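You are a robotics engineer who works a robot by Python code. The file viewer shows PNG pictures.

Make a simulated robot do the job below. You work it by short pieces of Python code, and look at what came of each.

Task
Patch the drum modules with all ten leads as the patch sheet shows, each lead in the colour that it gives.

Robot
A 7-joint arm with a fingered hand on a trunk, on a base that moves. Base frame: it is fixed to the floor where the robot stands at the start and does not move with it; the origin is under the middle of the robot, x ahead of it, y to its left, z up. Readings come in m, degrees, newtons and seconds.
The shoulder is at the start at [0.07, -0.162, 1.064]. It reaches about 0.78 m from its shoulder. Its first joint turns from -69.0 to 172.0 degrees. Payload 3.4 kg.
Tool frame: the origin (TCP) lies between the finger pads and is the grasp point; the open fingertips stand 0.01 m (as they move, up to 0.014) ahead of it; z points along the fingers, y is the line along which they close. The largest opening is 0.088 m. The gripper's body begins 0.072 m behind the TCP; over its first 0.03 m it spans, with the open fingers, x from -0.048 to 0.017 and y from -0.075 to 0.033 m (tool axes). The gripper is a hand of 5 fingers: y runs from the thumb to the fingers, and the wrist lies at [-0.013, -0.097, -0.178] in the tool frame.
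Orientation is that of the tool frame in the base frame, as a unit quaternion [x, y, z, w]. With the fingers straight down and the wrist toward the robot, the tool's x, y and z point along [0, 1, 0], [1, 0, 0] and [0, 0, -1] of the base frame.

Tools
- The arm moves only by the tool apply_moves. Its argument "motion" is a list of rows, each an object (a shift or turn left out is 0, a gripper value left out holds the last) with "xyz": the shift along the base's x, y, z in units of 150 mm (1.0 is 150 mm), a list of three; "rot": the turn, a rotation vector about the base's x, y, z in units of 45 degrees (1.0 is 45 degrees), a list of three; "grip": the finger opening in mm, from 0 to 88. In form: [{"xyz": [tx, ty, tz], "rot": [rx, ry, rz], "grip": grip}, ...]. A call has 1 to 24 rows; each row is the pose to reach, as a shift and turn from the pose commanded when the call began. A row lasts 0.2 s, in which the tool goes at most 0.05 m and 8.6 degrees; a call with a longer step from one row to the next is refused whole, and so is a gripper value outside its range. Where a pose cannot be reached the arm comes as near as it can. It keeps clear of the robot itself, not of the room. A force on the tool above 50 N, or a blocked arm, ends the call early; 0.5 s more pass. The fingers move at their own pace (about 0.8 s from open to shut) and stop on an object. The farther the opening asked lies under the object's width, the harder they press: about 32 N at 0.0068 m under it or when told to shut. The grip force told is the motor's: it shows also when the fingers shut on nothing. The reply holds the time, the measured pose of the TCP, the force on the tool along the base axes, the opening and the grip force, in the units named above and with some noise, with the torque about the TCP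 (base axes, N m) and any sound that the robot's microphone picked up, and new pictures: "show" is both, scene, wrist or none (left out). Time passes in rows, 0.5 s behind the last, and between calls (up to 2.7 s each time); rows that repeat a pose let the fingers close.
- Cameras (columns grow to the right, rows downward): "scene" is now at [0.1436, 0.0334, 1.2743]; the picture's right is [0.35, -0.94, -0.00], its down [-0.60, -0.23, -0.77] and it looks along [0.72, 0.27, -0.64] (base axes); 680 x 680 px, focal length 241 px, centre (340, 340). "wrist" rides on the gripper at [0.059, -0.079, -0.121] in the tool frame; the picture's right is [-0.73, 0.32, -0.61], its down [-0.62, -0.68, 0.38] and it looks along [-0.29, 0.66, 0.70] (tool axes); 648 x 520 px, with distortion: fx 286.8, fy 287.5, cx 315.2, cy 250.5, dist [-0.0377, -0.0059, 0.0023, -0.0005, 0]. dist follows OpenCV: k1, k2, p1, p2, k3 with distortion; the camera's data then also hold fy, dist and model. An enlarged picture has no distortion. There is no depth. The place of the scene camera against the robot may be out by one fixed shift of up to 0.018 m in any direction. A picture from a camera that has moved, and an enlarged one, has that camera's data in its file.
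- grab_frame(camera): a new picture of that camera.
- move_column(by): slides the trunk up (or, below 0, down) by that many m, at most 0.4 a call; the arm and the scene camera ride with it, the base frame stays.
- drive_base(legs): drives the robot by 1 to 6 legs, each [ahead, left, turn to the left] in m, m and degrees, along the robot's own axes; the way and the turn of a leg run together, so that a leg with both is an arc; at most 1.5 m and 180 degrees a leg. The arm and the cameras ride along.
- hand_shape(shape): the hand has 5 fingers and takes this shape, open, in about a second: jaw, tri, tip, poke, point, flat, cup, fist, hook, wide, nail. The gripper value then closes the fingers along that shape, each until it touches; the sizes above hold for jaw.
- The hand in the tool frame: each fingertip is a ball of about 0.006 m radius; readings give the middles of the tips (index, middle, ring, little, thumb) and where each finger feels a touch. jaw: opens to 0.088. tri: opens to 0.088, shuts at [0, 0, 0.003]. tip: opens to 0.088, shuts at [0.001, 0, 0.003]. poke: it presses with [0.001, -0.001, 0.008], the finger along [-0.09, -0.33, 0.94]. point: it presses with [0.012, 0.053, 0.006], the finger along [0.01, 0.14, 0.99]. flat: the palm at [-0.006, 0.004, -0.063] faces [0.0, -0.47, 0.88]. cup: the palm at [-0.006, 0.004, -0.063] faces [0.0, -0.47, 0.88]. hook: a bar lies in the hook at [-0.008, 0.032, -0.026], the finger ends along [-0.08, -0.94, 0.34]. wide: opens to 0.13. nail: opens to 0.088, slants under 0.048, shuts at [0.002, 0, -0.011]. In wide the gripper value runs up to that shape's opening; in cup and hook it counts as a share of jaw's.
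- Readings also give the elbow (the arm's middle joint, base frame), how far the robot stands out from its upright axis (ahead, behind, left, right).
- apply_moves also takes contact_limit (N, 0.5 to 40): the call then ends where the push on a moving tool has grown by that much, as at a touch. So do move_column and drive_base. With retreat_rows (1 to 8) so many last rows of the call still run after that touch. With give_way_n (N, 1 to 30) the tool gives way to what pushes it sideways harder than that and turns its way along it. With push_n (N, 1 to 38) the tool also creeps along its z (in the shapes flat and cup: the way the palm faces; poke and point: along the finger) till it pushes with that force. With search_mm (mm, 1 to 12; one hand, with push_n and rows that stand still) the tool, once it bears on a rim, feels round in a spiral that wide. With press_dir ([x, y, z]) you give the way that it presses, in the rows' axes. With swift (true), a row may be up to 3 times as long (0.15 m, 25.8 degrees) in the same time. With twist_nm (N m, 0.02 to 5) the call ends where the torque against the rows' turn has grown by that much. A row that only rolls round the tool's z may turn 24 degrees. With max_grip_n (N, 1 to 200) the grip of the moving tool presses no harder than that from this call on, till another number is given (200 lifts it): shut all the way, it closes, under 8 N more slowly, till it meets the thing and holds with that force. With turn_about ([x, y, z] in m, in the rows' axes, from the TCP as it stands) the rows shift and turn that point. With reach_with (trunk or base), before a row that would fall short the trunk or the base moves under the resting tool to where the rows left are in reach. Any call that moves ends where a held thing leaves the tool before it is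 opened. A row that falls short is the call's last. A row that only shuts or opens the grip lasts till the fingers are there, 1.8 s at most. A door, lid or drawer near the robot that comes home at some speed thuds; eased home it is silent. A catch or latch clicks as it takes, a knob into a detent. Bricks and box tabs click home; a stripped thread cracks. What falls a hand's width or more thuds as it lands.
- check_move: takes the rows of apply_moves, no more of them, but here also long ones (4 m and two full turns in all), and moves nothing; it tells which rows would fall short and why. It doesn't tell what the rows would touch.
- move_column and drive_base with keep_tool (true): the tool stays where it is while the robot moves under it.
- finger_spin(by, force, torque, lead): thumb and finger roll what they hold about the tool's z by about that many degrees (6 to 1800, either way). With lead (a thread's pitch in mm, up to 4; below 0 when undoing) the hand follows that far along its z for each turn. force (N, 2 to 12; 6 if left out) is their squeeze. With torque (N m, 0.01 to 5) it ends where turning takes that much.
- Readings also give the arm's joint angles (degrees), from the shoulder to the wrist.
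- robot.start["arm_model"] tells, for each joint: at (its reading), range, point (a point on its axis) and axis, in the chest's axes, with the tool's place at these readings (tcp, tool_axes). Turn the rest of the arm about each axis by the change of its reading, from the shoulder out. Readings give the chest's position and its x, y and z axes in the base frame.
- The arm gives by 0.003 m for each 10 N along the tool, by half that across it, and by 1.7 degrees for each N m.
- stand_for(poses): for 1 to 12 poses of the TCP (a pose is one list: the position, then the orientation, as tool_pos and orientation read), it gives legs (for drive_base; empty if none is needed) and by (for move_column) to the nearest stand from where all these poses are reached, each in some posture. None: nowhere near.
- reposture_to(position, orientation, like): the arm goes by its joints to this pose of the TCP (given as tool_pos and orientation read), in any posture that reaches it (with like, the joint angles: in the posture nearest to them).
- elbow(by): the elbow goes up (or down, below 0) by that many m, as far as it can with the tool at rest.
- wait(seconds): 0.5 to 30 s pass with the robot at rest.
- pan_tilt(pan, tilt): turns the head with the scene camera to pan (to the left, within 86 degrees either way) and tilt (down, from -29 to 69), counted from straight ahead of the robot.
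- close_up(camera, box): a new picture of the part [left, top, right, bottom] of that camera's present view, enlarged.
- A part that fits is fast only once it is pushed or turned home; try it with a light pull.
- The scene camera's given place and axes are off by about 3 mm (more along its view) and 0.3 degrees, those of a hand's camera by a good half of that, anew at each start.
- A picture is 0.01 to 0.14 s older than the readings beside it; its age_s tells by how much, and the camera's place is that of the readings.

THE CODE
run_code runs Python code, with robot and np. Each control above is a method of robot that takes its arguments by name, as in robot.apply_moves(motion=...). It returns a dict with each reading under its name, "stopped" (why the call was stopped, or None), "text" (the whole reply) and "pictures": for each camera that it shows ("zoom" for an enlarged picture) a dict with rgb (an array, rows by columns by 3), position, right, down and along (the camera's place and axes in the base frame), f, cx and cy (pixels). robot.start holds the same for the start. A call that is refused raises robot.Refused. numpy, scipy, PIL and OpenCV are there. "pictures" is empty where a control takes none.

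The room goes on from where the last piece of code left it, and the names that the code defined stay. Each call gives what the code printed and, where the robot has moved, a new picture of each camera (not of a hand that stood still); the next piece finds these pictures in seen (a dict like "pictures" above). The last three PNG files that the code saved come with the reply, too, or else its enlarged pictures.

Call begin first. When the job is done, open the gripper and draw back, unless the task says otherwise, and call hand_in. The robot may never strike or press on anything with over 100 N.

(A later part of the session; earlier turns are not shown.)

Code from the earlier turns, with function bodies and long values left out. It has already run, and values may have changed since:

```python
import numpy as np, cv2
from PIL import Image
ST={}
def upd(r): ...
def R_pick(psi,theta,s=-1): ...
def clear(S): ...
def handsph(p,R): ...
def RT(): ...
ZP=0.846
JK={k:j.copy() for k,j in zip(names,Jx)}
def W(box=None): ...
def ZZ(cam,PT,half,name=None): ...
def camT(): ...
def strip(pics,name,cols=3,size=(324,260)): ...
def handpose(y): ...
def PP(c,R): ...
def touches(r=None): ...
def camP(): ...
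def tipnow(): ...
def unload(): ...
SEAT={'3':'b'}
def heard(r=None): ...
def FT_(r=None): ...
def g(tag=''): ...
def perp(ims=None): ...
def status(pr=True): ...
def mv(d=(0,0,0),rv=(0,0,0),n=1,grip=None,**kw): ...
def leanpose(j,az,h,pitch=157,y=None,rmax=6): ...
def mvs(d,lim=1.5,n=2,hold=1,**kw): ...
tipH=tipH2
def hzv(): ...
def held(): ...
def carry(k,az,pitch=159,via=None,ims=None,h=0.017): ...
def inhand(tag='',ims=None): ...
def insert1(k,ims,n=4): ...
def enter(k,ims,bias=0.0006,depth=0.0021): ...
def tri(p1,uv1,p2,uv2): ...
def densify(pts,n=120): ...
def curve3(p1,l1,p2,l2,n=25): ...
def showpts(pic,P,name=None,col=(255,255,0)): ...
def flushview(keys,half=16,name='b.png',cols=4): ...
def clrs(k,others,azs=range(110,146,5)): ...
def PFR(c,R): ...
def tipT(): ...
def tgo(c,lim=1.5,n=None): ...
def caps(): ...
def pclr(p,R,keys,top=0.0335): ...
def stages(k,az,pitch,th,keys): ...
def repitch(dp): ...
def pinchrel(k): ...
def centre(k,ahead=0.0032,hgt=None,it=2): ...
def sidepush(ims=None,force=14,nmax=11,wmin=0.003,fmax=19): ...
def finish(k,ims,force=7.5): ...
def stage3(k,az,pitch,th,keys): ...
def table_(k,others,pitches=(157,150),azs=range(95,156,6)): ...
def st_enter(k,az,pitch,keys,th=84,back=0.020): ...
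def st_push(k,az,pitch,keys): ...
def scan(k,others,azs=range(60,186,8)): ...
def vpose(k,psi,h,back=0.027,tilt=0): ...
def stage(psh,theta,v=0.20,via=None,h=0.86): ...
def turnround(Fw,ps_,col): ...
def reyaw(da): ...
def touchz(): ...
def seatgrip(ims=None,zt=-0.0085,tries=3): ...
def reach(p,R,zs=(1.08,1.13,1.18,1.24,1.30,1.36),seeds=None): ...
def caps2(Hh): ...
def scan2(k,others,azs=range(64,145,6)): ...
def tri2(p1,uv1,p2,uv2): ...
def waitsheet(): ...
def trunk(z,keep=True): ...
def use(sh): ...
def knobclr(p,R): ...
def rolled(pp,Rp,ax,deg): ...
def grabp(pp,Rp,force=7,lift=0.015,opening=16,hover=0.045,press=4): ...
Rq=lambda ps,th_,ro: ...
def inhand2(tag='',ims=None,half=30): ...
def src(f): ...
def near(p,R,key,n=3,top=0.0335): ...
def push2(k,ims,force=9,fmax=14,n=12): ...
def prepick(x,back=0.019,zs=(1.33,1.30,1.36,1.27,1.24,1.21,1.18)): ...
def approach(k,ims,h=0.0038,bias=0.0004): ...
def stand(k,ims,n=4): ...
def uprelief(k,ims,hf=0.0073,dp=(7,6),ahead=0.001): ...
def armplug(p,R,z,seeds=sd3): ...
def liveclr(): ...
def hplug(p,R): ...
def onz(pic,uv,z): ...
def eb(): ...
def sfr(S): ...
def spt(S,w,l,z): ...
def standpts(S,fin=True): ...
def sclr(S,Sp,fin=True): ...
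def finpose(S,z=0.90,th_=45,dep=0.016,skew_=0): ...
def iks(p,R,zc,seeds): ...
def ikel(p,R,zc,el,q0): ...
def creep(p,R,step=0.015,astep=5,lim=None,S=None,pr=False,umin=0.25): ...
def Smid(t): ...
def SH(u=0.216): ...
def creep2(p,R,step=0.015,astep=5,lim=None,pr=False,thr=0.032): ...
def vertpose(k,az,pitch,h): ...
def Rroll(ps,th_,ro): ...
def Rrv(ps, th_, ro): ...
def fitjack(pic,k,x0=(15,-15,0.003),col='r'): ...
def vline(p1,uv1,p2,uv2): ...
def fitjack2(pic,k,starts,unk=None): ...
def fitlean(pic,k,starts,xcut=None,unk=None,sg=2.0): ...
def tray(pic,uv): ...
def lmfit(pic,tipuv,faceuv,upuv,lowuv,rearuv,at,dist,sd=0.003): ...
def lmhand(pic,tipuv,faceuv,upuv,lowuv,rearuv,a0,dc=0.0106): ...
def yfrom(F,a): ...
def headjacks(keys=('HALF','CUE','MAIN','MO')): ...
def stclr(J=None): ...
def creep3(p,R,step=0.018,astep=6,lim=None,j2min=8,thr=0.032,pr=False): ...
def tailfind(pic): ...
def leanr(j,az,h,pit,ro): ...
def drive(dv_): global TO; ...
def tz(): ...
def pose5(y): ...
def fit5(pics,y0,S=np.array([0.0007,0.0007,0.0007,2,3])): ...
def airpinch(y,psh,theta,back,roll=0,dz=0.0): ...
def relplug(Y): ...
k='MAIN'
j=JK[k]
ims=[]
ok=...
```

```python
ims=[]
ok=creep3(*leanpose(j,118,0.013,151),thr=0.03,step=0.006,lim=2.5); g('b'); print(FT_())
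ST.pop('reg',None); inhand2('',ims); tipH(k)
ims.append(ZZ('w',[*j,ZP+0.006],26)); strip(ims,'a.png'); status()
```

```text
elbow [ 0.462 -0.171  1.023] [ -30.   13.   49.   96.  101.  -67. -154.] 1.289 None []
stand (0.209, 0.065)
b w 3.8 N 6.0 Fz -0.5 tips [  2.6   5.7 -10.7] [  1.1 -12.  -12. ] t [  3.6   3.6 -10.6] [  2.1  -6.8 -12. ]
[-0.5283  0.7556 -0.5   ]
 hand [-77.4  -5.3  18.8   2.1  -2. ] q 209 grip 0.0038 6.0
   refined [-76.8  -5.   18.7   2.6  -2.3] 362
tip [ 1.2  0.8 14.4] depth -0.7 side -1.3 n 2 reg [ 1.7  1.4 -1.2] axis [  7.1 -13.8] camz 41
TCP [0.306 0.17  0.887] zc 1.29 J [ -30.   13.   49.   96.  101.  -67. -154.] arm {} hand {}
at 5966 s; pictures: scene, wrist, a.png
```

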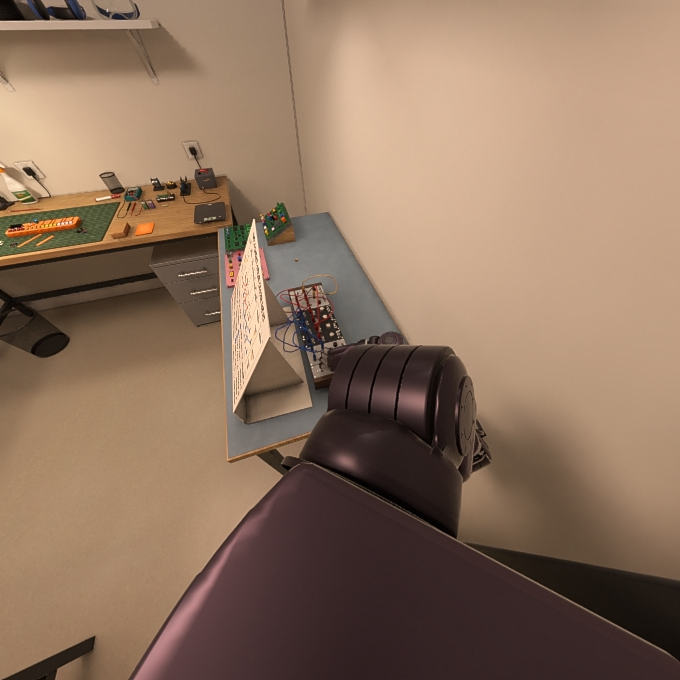

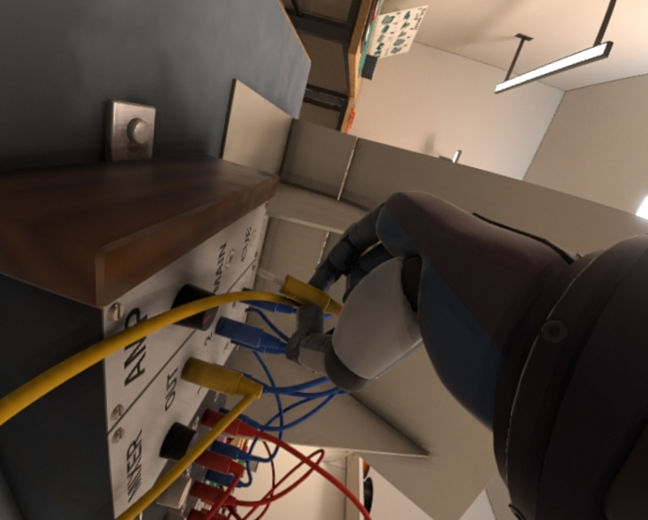

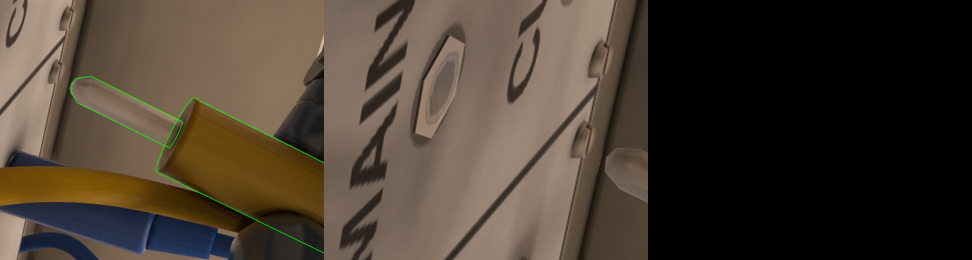

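```python
ims=[]; approach(k,ims,h=0.0035)
z=ZZ('w',[*j,ZP+0.004],18,'a1.png'); eb(); status()
```

```text
tip [ 1.2  0.8 14.4] depth -0.7 side -1.3 n 2 reg [ 1.7  1.4 -1.2] axis [  7.1 -13.8] camz 41
[0.3 0.6 0.1] None
 hand [-76.8  -4.8  18.6   2.1  -2. ] q 190 grip 0.0038 5.6
   refined [-76.5  -4.7  18.6   2.3  -2.1] 330
tip [0.1 1.  3.6] depth 0.4 side -1.0 n 2 reg [ 1.7  1.4 -1.2] axis [  6.6 -13.8] camz 30
elbow [ 0.46  -0.171  1.022] [ -29.   13.   48.   94.  101.  -67. -157.] 1.289 None []
TCP [0.304 0.17  0.877] zc 1.29 J [ -29.   13.   48.   94.  101.  -67. -157.] arm {} hand {}
at 5967 s; pictures: scene, wrist, a1.png
```

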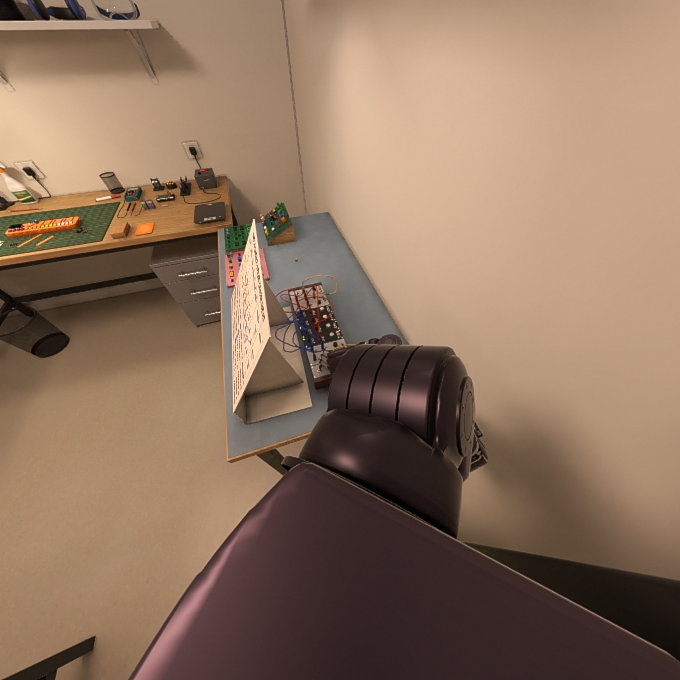

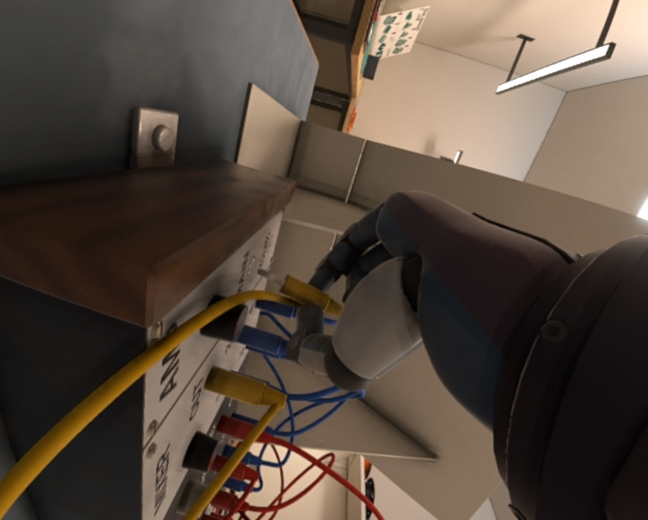

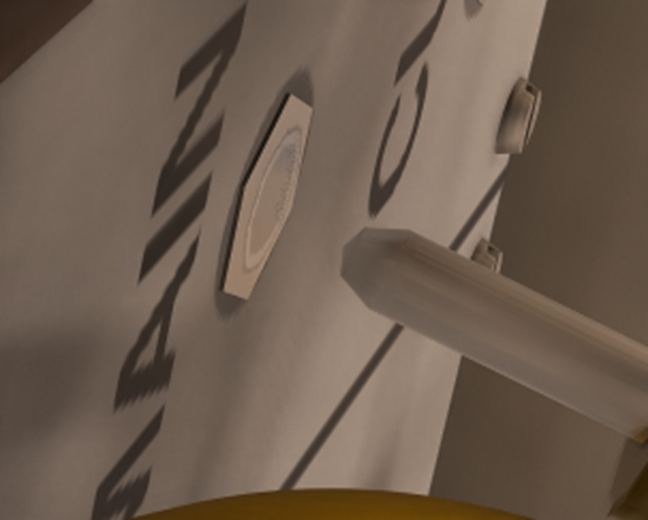

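```python
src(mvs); e,dv,side,ax=tipH(k)
r=mvs(side*0.0013+[0,0,-0.0015],lim=2); print(FT_().round(1),r['stopped'])
tipH(k); z=ZZ('w',[*j,ZP+0.004],18,'a1.png')
```

```text
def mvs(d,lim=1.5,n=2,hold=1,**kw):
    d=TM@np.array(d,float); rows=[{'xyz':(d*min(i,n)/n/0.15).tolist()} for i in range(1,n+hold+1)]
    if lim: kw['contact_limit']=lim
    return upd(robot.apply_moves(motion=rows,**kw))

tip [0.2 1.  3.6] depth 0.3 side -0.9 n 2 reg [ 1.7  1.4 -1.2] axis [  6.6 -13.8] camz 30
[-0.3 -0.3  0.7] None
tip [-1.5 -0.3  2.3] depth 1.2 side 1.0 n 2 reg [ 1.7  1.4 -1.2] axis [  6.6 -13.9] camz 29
at 5968 s; pictures: scene, wrist, a1.png
```

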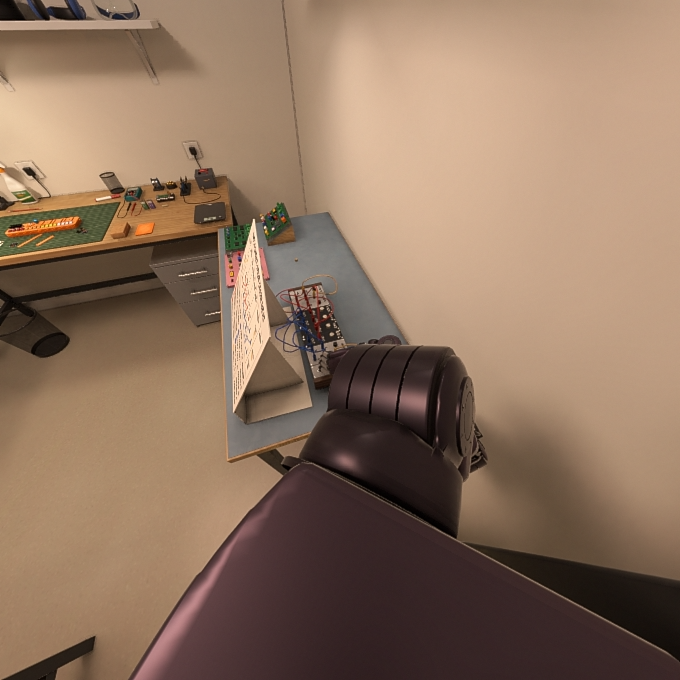

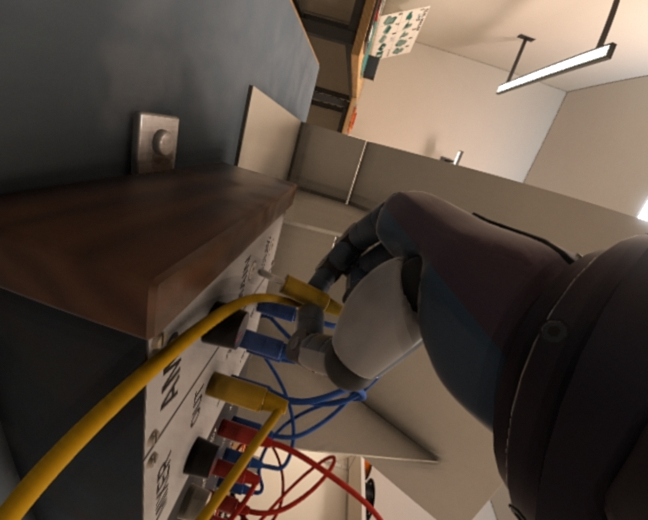

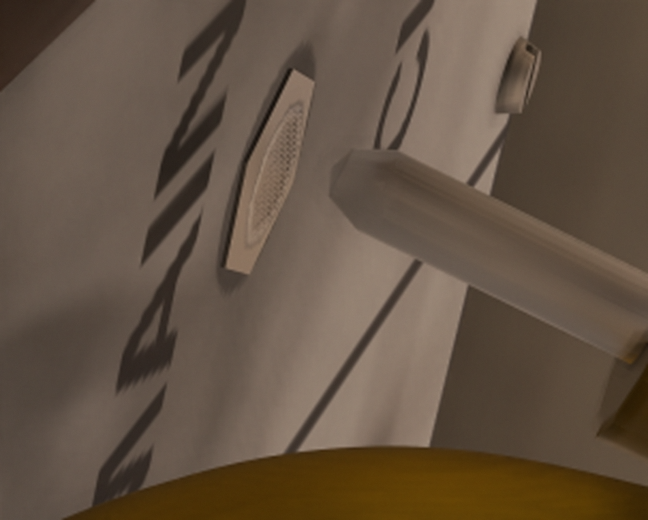

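```python
ims=[]
r=mvs(-side*0.0004-dv*0.0005+[0,0,-0.0012],lim=2); print(FT_().round(1),r['stopped']); tipH(k); ims.append(ZZ('w',[*j,ZP+0.004],18))
for i in range(2):
    r=mvs([0,0,-0.0012],lim=2); print(FT_().round(1),r['stopped']); tipH(k); ims.append(ZZ('w',[*j,ZP+0.004],18))
    if r['stopped'] or r['force'][2]>1.5: break
strip(ims,'a.png'); Image.fromarray(ims[-1]['rgb']).save('a1.png')
```

```text
[-0.4  0.   0. ] None
tip [-1.4  0.3  0.8] depth 1.3 side 0.4 n 2 reg [ 1.7  1.4 -1.2] axis [  6.6 -13.7] camz 27
[-0.6 -0.3  0. ] None
tip [-1.6 -0.1  0.7] depth 1.4 side 0.8 n 2 reg [ 1.7  1.4 -1.2] axis [  6.6 -13.7] camz 27
[ 0.8 -0.1  0.3] None
tip [-0.3 -0.7 -0.6] depth -0.1 side 0.8 n 2 reg [ 1.7  1.4 -1.2] axis [  6.6 -13.7] camz 25
at 5970 s; pictures: scene, wrist, a.png, a1.png
```

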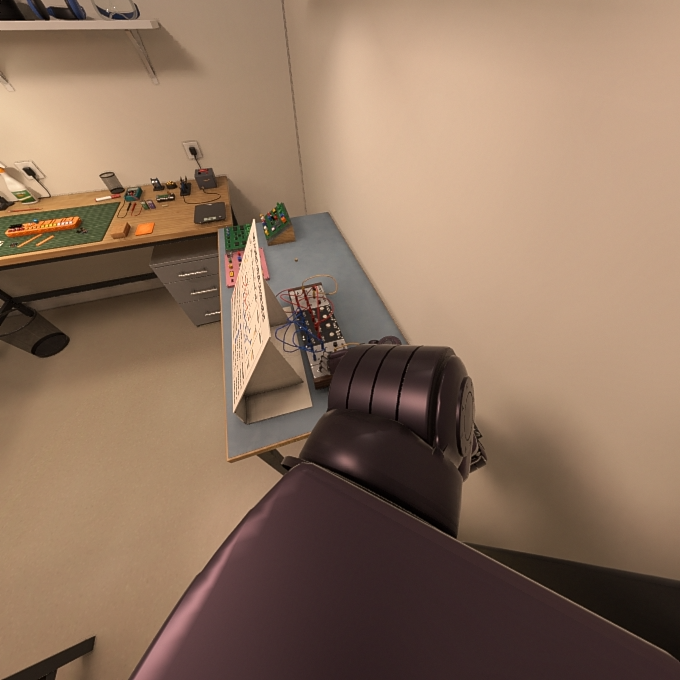

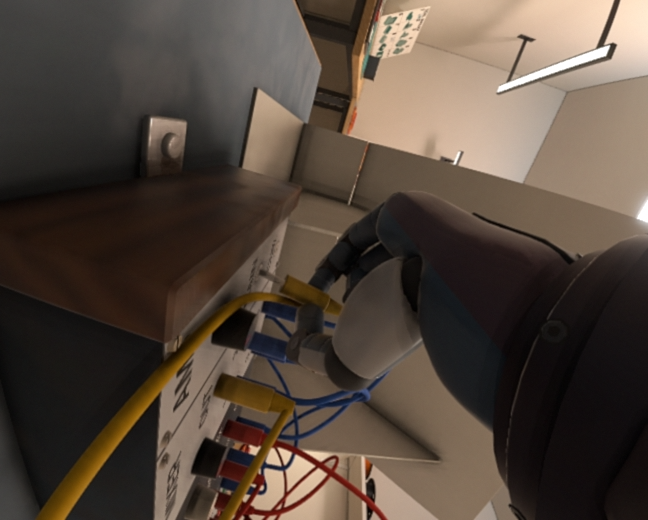

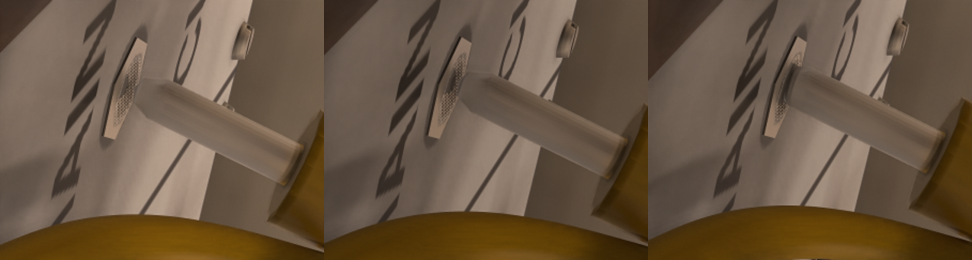

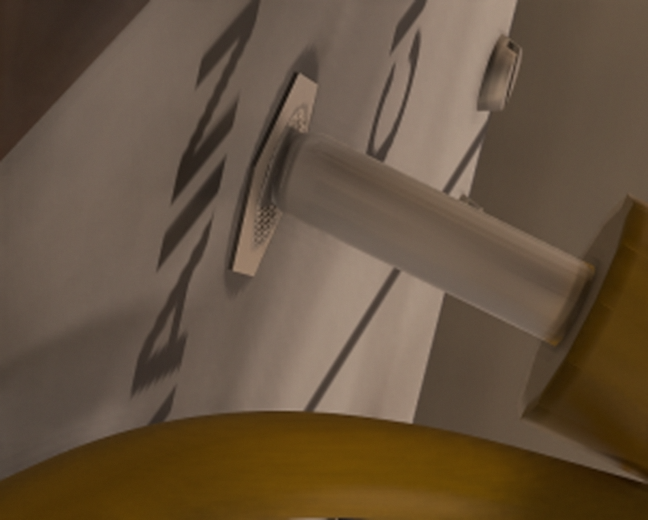

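```python
ims=[]
r=mvs([0,0,-0.0012],lim=2); print(FT_().round(1),r['stopped']); tipH(k); ims.append(ZZ('w',[*j,ZP+0.008],30))
if r['force'][2]<1.2:
    r=mvs([0,0,-0.0008],lim=2); print(FT_().round(1),r['stopped']); tipH(k); ims.append(ZZ('w',[*j,ZP+0.008],30))
inhand2('',ims); strip(ims,'a.png'); g('')
```

```text
[-0.   0.7  1.5] stopped in row 3: the force on the tool changed by as much as was asked; the commanded pose now lies on the row's line, as far along as the tool got
tip [-0.2 -0.5 -2.5] depth -0.0 side 0.6 n 2 reg [ 1.7  1.4 -1.2] axis [  6.7 -13.9] camz 24
 hand [-70.1  -1.3  16.9   2.3  -2.1] q 190 grip 0.0038 5.3
   refined [-69.9  -1.2  16.9   2.5  -2.3] 335
 w 3.8 N 5.3 Fz 1.5 tips [  2.6   5.7 -10.7] [  1.1 -12.  -12. ] t [  3.    3.4 -11. ] [  1.4  -6.3 -12.5]
at 5971 s; pictures: scene, wrist, a.png
```

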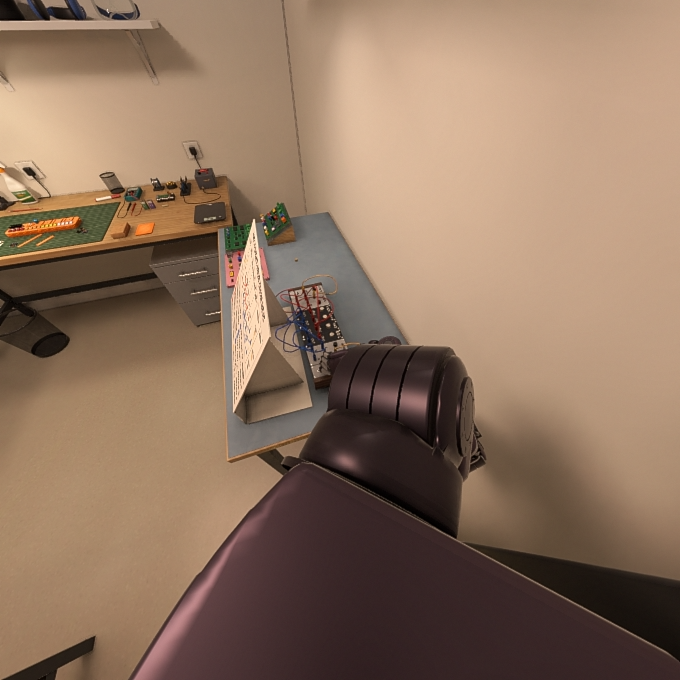

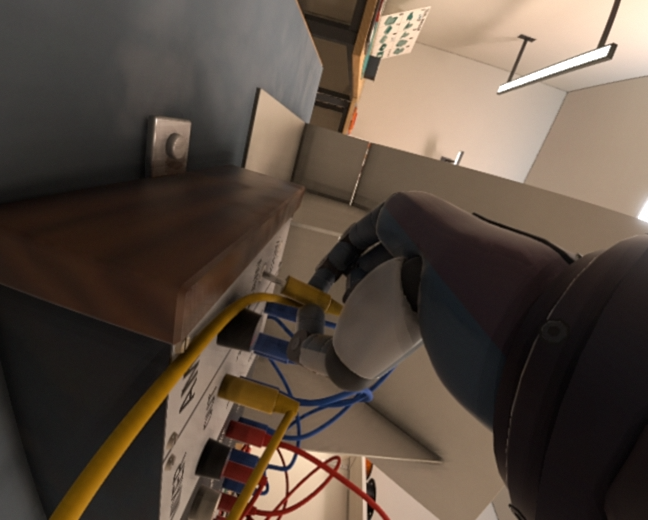

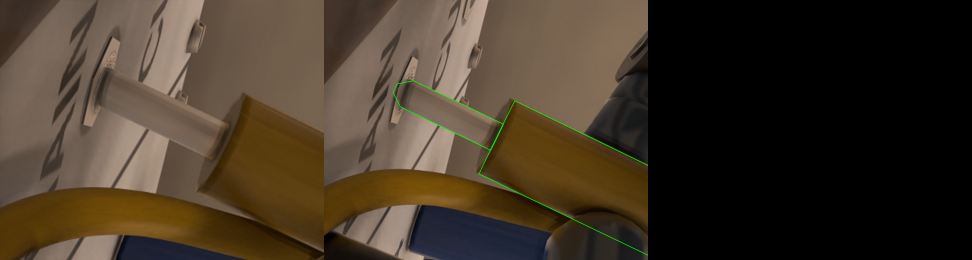

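```python
ST['y']=np.array([-76,-4.3,0.0175,0.0023,-0.0021])
tp,aw=tipnow(); hd=np.r_[aw[:2],0]; hd/=np.linalg.norm(hd); print(aw.round(3),hd)
ims=[]; c0=camP()
for i in range(4):
    r=mvs(hd*0.0020+[0,0,-0.0001 if r['force'][2]>1.2 else -0.0004],lim=2.5); print(FT_().round(1),r['stopped'],((camP()-[*j,ZP]-ST['reg']*-1)*1000).round(1),r['grip_width'])
    ims.append(ZZ('w',[*j,ZP+0.012],36))
    if r['force'][2]>3: break
strip(ims,'a.png'); g('')
```

```text
[ 0.106 -0.237 -0.966] [ 0.4079 -0.913   0.    ]
[-0.7  1.1  1.8] None [-5.   6.9 27.8] 0.0038
[-1.4  1.1  2.2] None [-4.4  3.8 26.7] 0.0034
[-0.5  1.4  2.4] None [-5.1  2.6 27.2] 0.0034
[0.2 0.1 1.5] None [-2.5  0.4 27.8] 0.0034
 w 3.4 N 5.6 Fz 1.5 tips [  2.6   5.7 -10.7] [  1.1 -12.  -12. ] t [  3.4   3.4 -10.9] [  2.1  -5.9 -12. ]
at 5975 s; pictures: scene, wrist, a.png
```

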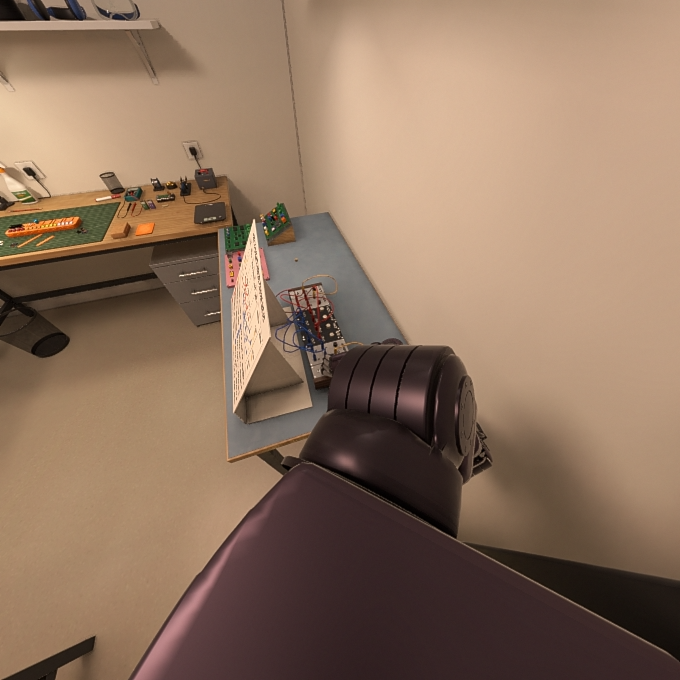

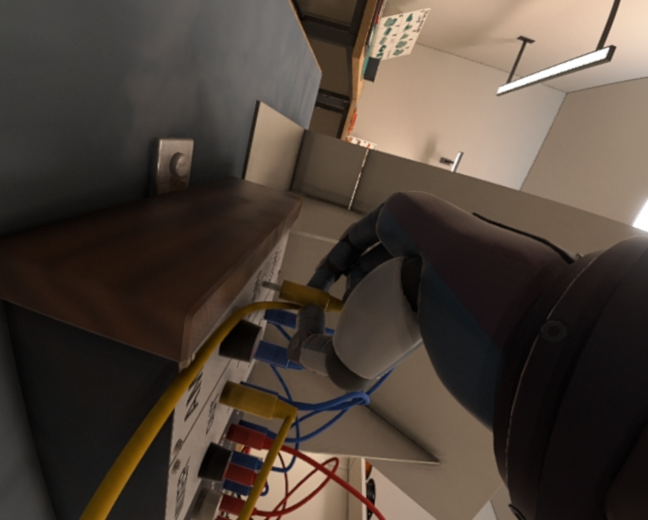

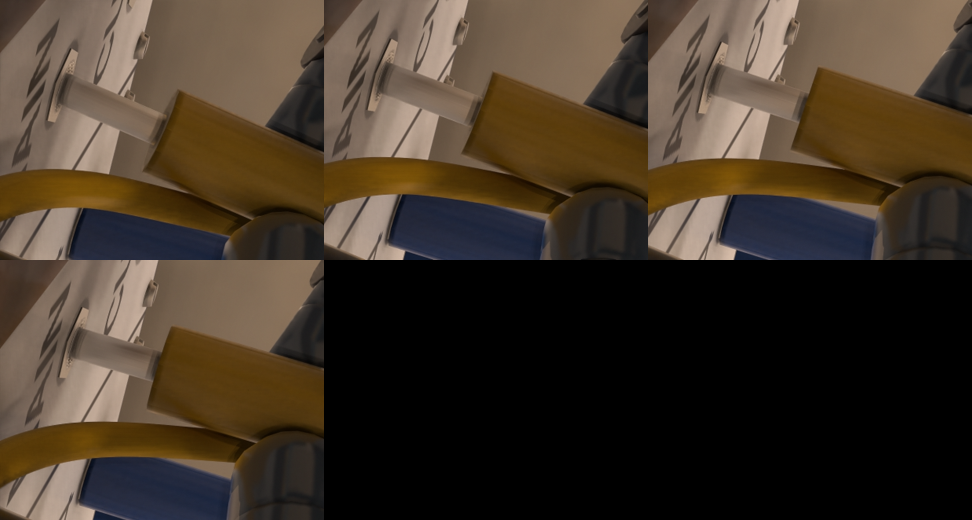

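```python
ims=[]
for i in range(5):
    p0,R0=camT(); kc=knobclr(p0-[0,0,0.0012],R0)
    r=mvs([0,0,-0.0012],lim=2.5); print(FT_().round(1),r['stopped'],((camP()-[*j,ZP]+ST['reg'])*1000).round(1),r['grip_width'],round(kc,4),clear(handsph(p0,R0))['case'],heard())
    ims.append(ZZ('w',[*j,ZP+0.012],36))
    if r['force'][2]>3 or kc<0.001: break
strip(ims,'a.png'); g(''); print(touches())
```

```text
[-0.4  1.1  2.8] None [-2.6  0.7 25.1] 0.0034 0.0044 0.022 []
[-0.2  0.1  2.9] None [-2.3 -0.1 24.8] 0.0034 0.002 0.019 []
[-0.5  0.1  2.5] None [-2.7  1.4 23.2] 0.0035 0.0021 0.019 []
[-0.6  2.1  3.5] None [-3.   0.4 21. ] 0.0034 0.0003 0.017 []
 w 3.4 N 5.9 Fz 3.5 tips [  2.6   5.7 -10.7] [  1.6  -9.6 -12.3] t [  4.8   2.9 -11.8] [  1.8  -5.7 -14.1]
touch: [[0.0048, 0.0029, -0.0118], [-0.0098, 0.0018, -0.0263], -, -, [0.0018, -0.0057, -0.0141]]
at 5978 s; pictures: scene, wrist, a.png
```

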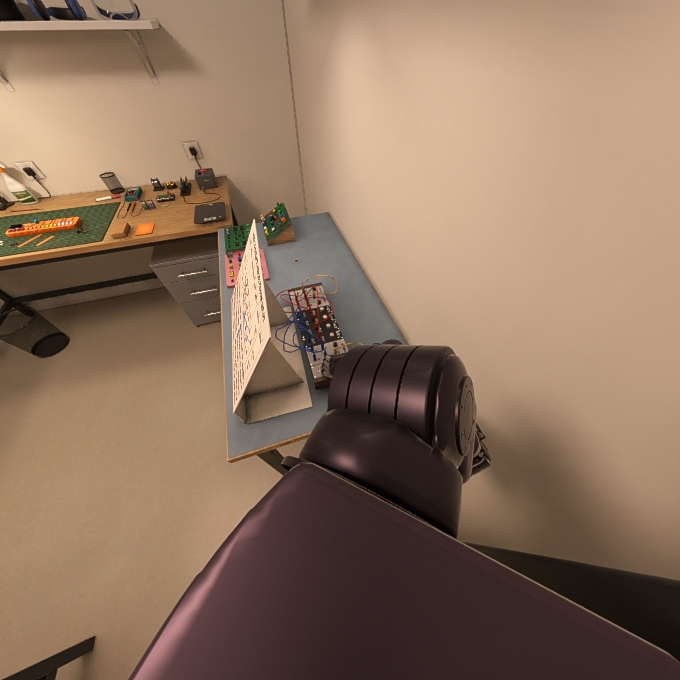

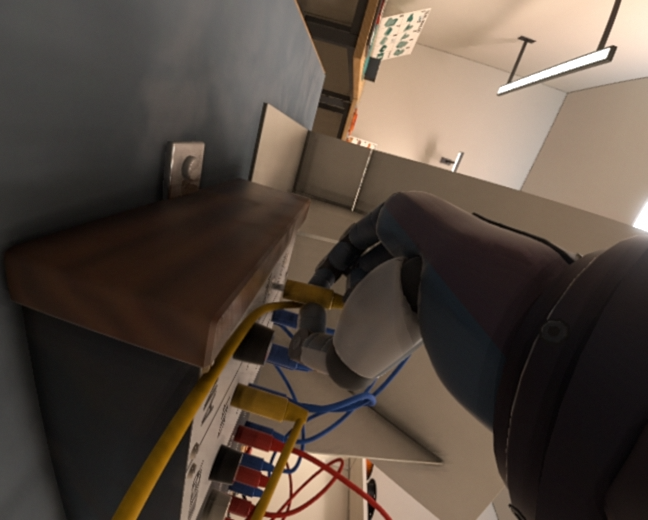

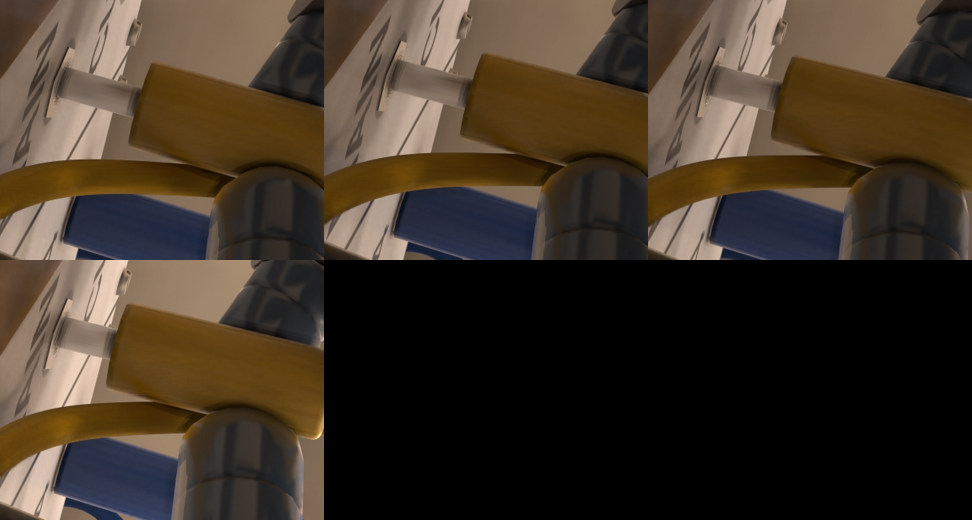

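```python
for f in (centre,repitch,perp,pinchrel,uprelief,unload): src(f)
r=mvs([0,0,0.0008],lim=None); print(FT_().round(1))
r=mv(grip=12,n=4); g('open'); ims=[ZZ('w',[*j,ZP+0.018],45)]
for i in range(3):
    r=mvs([0,0,0.0035],lim=2); print(FT_().round(1),r['stopped'],touches())
ims.append(ZZ('w',[*j,ZP+0.018],45)); strip(ims,'a.png'); eb()
```

```text
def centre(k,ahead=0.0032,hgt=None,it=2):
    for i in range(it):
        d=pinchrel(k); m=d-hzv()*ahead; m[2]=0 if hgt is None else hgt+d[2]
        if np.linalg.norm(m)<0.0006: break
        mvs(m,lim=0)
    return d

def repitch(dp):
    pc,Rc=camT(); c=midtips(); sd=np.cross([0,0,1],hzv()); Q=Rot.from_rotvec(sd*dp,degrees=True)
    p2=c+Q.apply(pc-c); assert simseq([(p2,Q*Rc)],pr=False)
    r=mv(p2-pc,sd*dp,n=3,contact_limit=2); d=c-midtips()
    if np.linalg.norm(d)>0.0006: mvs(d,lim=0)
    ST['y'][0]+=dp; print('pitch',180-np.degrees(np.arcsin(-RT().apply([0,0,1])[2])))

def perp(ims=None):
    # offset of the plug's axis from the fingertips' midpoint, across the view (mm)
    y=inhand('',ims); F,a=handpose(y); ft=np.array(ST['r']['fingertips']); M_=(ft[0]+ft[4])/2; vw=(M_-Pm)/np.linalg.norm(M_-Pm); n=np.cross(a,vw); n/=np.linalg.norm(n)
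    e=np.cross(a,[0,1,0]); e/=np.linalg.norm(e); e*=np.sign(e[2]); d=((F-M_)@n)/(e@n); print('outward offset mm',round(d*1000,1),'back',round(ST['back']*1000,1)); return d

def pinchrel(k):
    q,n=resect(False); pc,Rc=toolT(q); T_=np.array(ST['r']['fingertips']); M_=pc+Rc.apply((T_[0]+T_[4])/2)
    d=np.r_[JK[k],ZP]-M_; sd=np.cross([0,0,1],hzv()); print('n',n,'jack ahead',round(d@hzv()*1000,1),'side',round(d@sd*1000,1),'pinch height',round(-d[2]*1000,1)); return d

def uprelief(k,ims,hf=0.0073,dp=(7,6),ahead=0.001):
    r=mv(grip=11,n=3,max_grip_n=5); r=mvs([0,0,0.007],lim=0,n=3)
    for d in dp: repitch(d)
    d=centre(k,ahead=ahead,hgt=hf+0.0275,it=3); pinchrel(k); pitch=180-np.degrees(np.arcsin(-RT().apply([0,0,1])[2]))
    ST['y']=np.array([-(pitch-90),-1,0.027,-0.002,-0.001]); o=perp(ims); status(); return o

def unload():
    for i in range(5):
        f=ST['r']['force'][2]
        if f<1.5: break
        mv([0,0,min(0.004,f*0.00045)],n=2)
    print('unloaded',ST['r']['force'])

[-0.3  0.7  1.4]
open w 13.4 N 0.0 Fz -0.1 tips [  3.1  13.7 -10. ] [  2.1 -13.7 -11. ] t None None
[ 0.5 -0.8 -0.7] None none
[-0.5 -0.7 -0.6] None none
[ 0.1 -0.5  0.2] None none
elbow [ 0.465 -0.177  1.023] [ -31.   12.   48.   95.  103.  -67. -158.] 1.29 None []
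at 5984 s; pictures: scene, wrist, a.png
```

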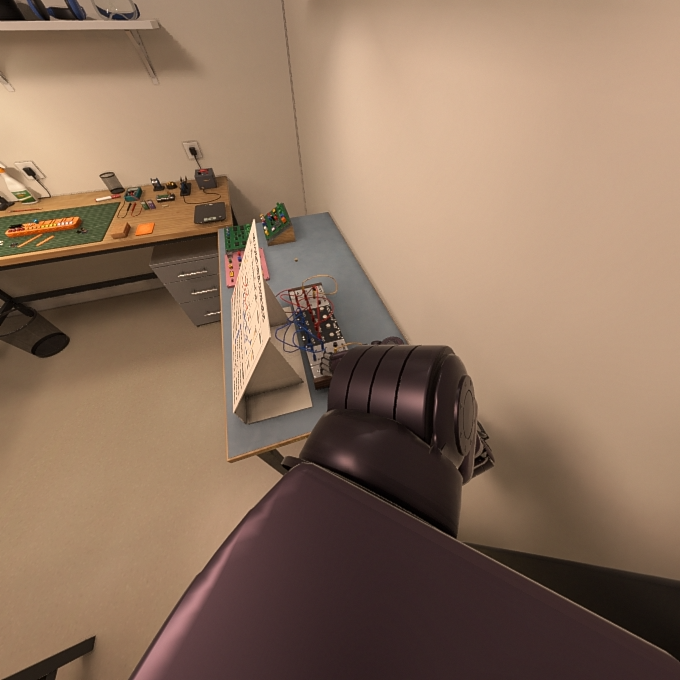

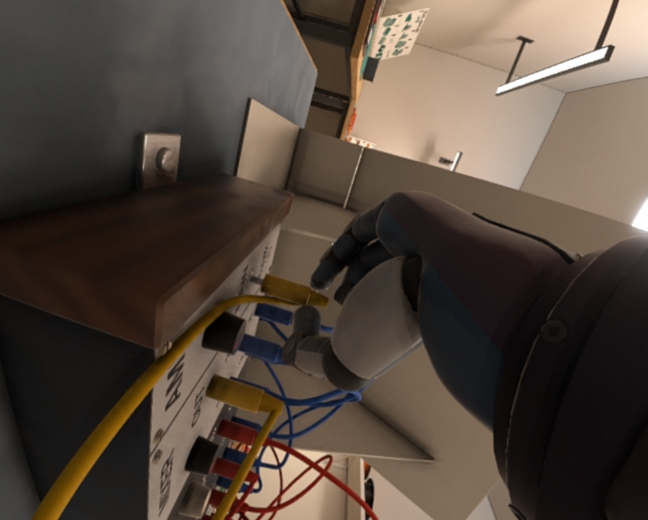

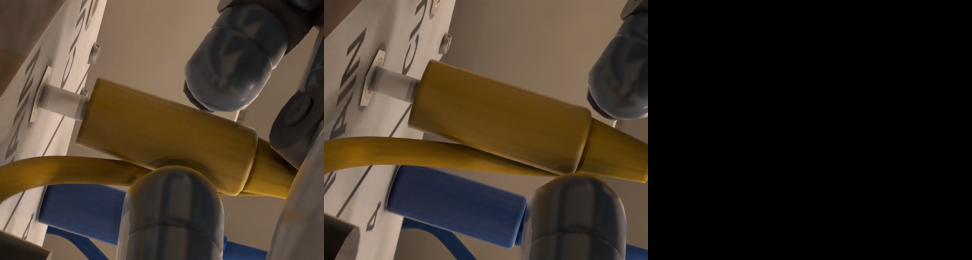

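```python
ims=[]
upd(robot.elbow(by=-0.005)); repitch(4); repitch(4)
d=centre(k,ahead=0.001,hgt=0.006+0.028,it=3); pinchrel(k)
pitch=180-np.degrees(np.arcsin(-RT().apply([0,0,1])[2])); ST['y']=np.array([-(pitch-90),-1,0.027,-0.002,-0.001]); o=perp(ims); status(); eb()
ims.append(ZZ('w',[*j,ZP+0.022],45)); strip(ims,'a.png'); print(touches(),FT_())
```

```text
pitch 147.31039800137597
pitch 143.10365710955642
n 2 jack ahead -3.7 side -2.6 pinch height 35.8
n 2 jack ahead 1.6 side 1.2 pinch height 33.0
n 2 jack ahead 1.2 side 0.4 pinch height 35.1
n 2 jack ahead 0.0 side -1.1 pinch height 33.5
 hand [-52.4  -4.6  27.8  -1.9   0.9] q 174 grip 0.0135 0.1
outward offset mm 1.4 back 27.0
TCP [0.313 0.159 0.876] zc 1.29 J [ -33.   16.   46.   98.   98.  -65. -146.] arm {} hand {}
elbow [ 0.478 -0.172  1.033] [ -33.   16.   46.   98.   98.  -65. -146.] 1.29 None []
none [ 0.677  -0.2678 -0.1   ]
at 5990 s; pictures: scene, wrist, a.png
```

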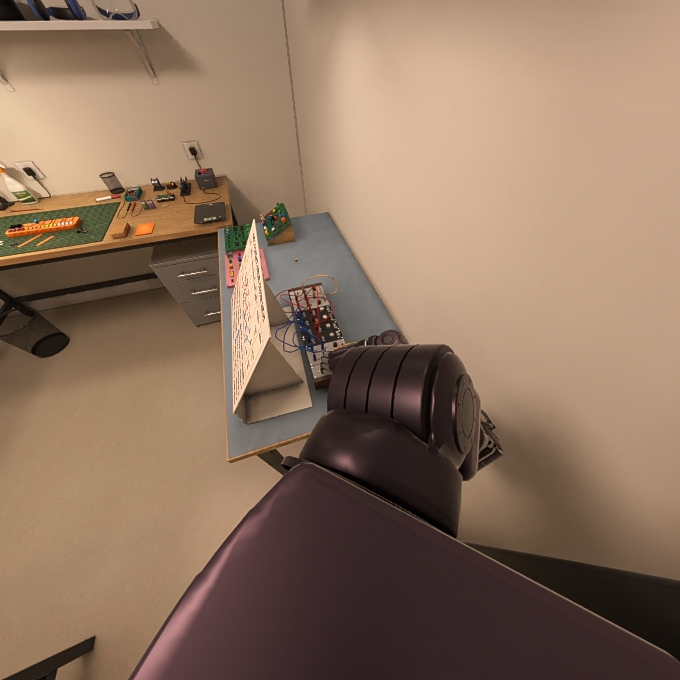

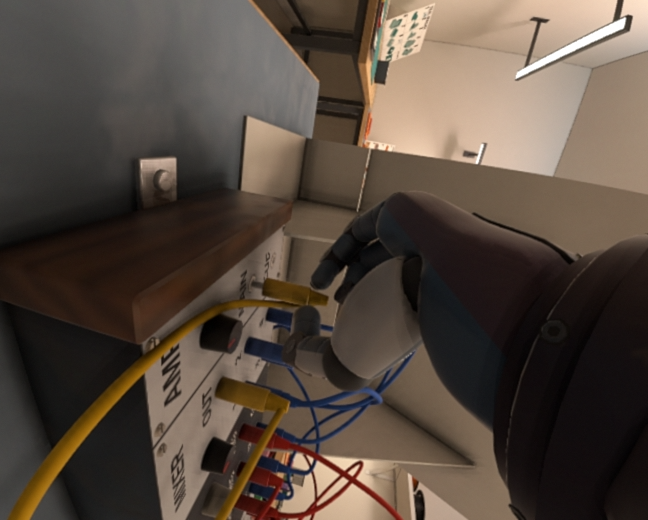

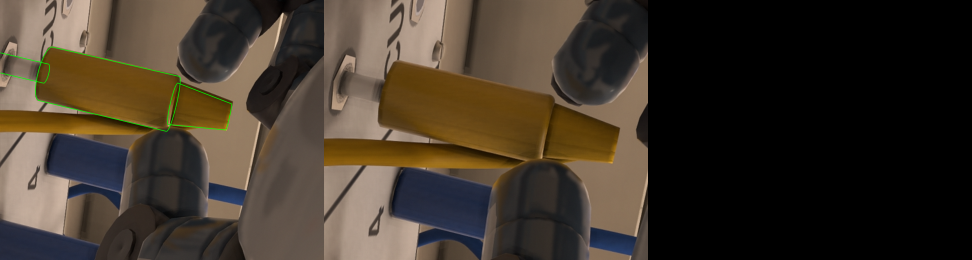

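```python
r=mv(grip=0,n=6,max_grip_n=4); g('soft'); print(FT_().round(1)); pinchrel(k)
ims=[W([215,235,345,339]),ZZ('w',[*j,ZP+0.018],45)]; strip(ims,'a.png')
```

```text
soft w 2.8 N 3.4 Fz 0.9 tips [ 3.7  6.5 -9.9] [  2.4 -10.  -11. ] t [ 5.1  3.5 -6.6] [ 4.9 -6.2 -6.6]
[0.1 0.4 0.9]
n 2 jack ahead 0.5 side 0.6 pinch height 33.4
at 5992 s; pictures: scene, wrist, a.png
```

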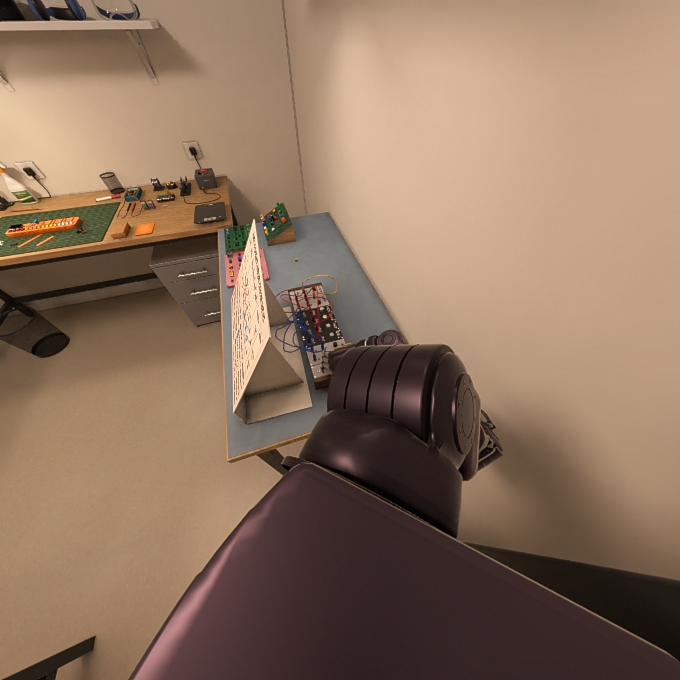

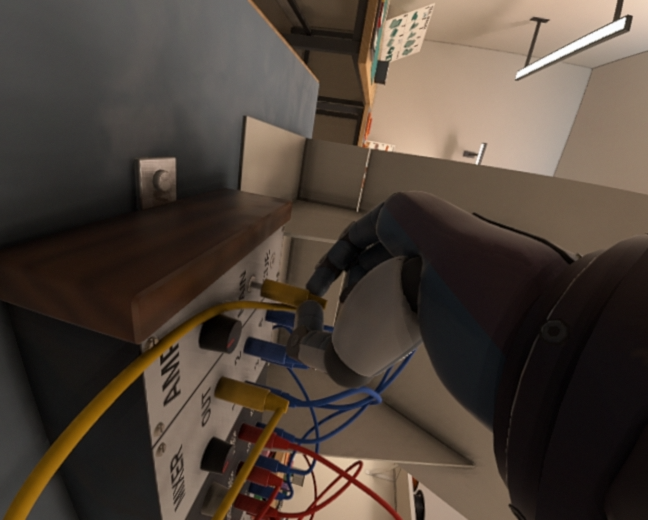

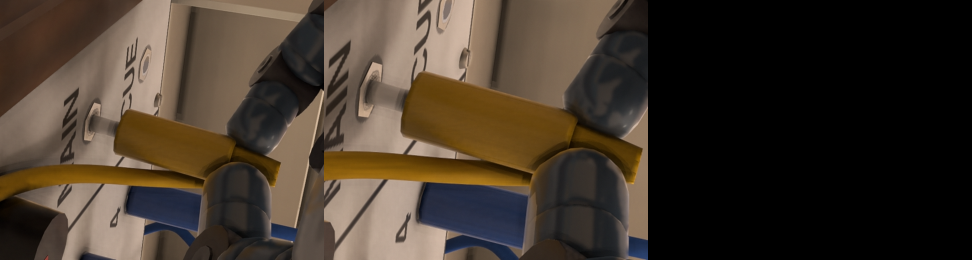

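```python
r=mv(grip=10,n=3); r=mvs(hzv()*0.0013+[0,0,0.0003],lim=0); pinchrel(k)
r=mv(grip=0,n=6,max_grip_n=4); g('soft'); print(FT_().round(1)); pinchrel(k)
ims=[W([215,235,345,339]),ZZ('w',[*j,ZP+0.018],45)]; strip(ims,'a.png')
```

```text
n 2 jack ahead -0.4 side -1.1 pinch height 35.8
soft w 4.5 N 4.2 Fz 1.2 tips [  3.2   6.7 -11. ] [  2.   -9.  -11.9] t [  4.1   2.3 -11.2] [  3.6  -4.4 -10.8]
[-0.2  0.5  1.2]
n 1 jack ahead 0.5 side 0.3 pinch height 35.1
at 5997 s; pictures: scene, wrist, a.png
```

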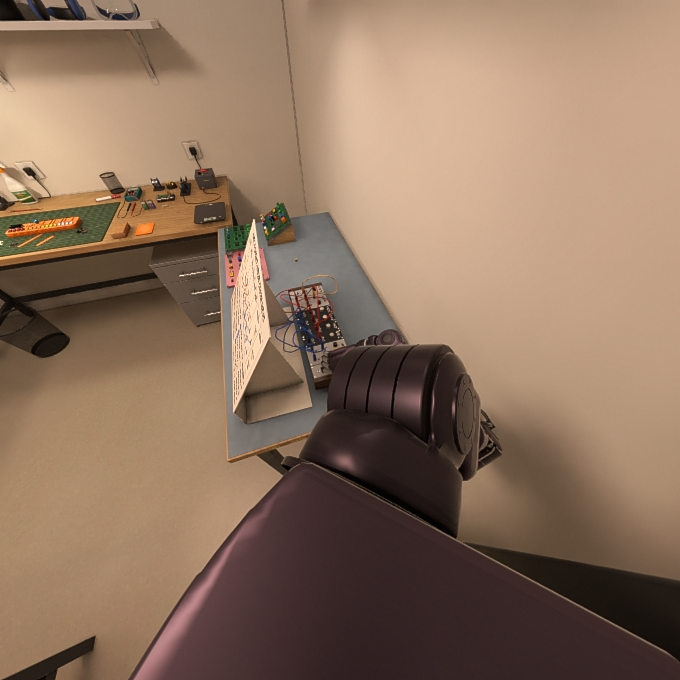

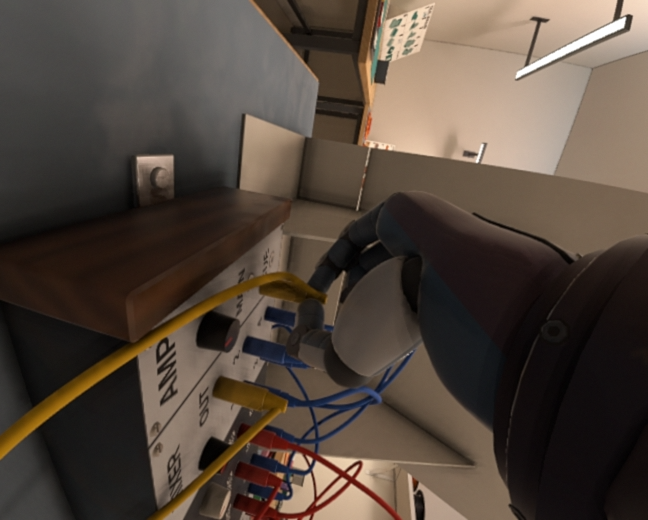

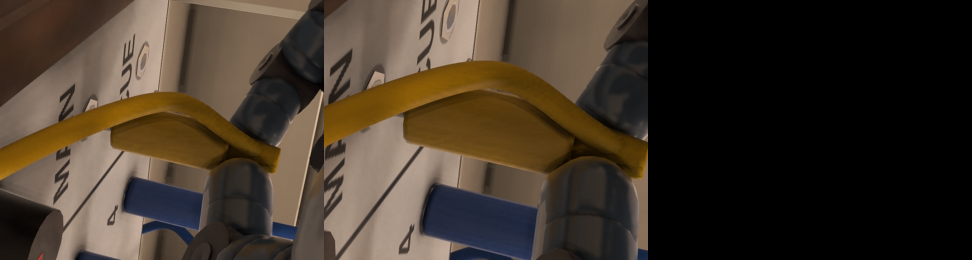

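```python
r=mv(grip=12,n=4); g('open'); print(FT_().round(1)); pinchrel(k)
z=W([225,235,345,331]); Image.fromarray(z['rgb']).save('a.png')
```

```text
open w 11.8 N 0.0 Fz -0.7 tips [  1.7  12.2 -10. ] [  2.2 -12.2 -12. ] t None None
[ 0.3 -0.  -0.7]
n 1 jack ahead -0.4 side -0.8 pinch height 35.4
at 5998 s; pictures: scene, wrist, a.png
```

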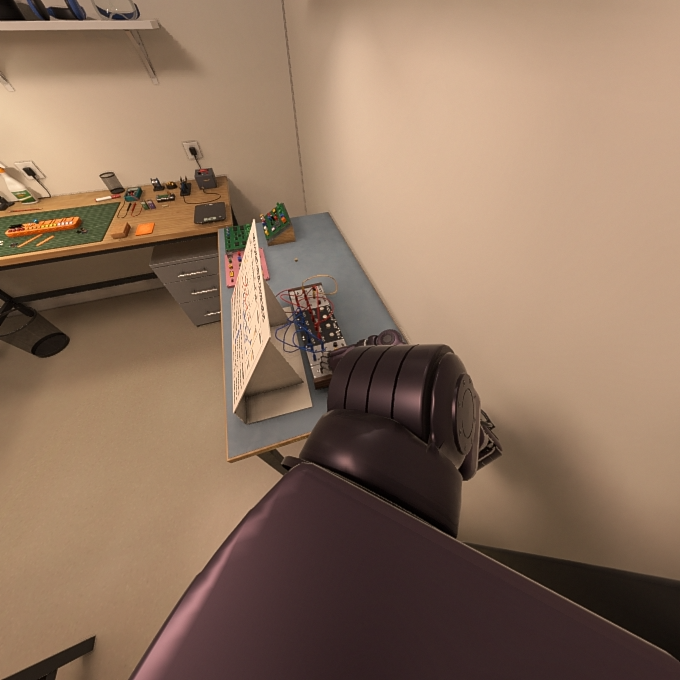

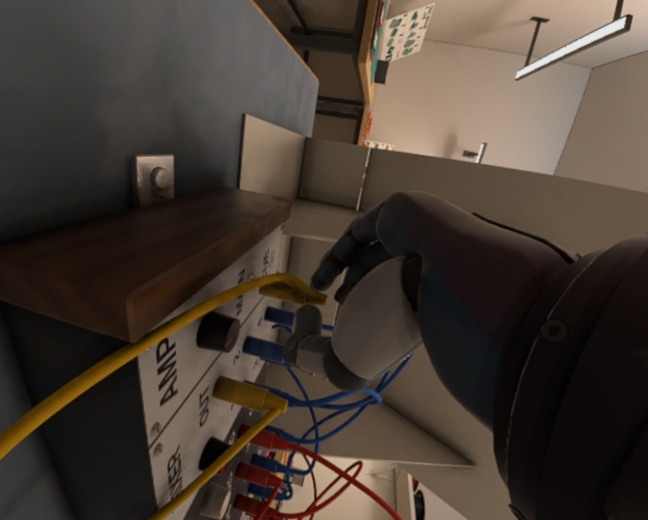

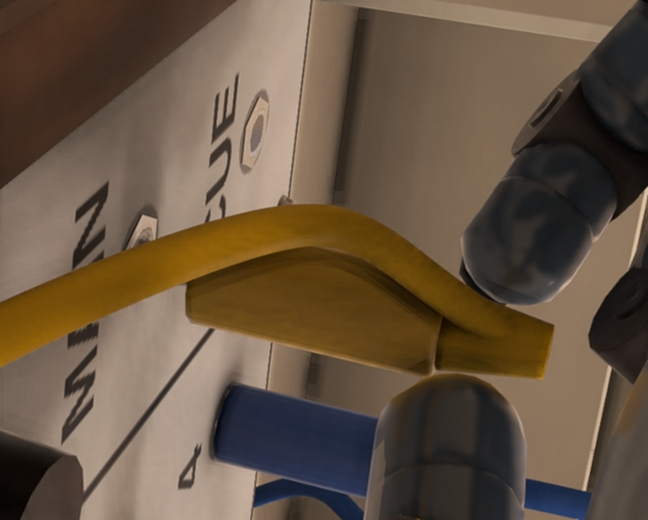

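```python
r=mvs(-hzv()*0.0004+[0,0,-0.0012],lim=0); pinchrel(k)
r=mv(grip=0,n=6,max_grip_n=4); g('soft'); print(FT_().round(1)); pinchrel(k)
z=W([225,235,345,331]); Image.fromarray(z['rgb']).save('a.png')
```

```text
n 1 jack ahead -0.4 side -1.5 pinch height 33.9
soft w 4.4 N 3.0 Fz 1.3 tips [  2.6   6.7 -10.9] [  2.7  -8.6 -12.3] t [  3.9   3.1 -10.6] [  4.4  -4.9 -10.5]
[-0.1 -0.5  1.3]
n 1 jack ahead 0.6 side -0.5 pinch height 33.9
at 6001 s; pictures: scene, wrist, a.png
```

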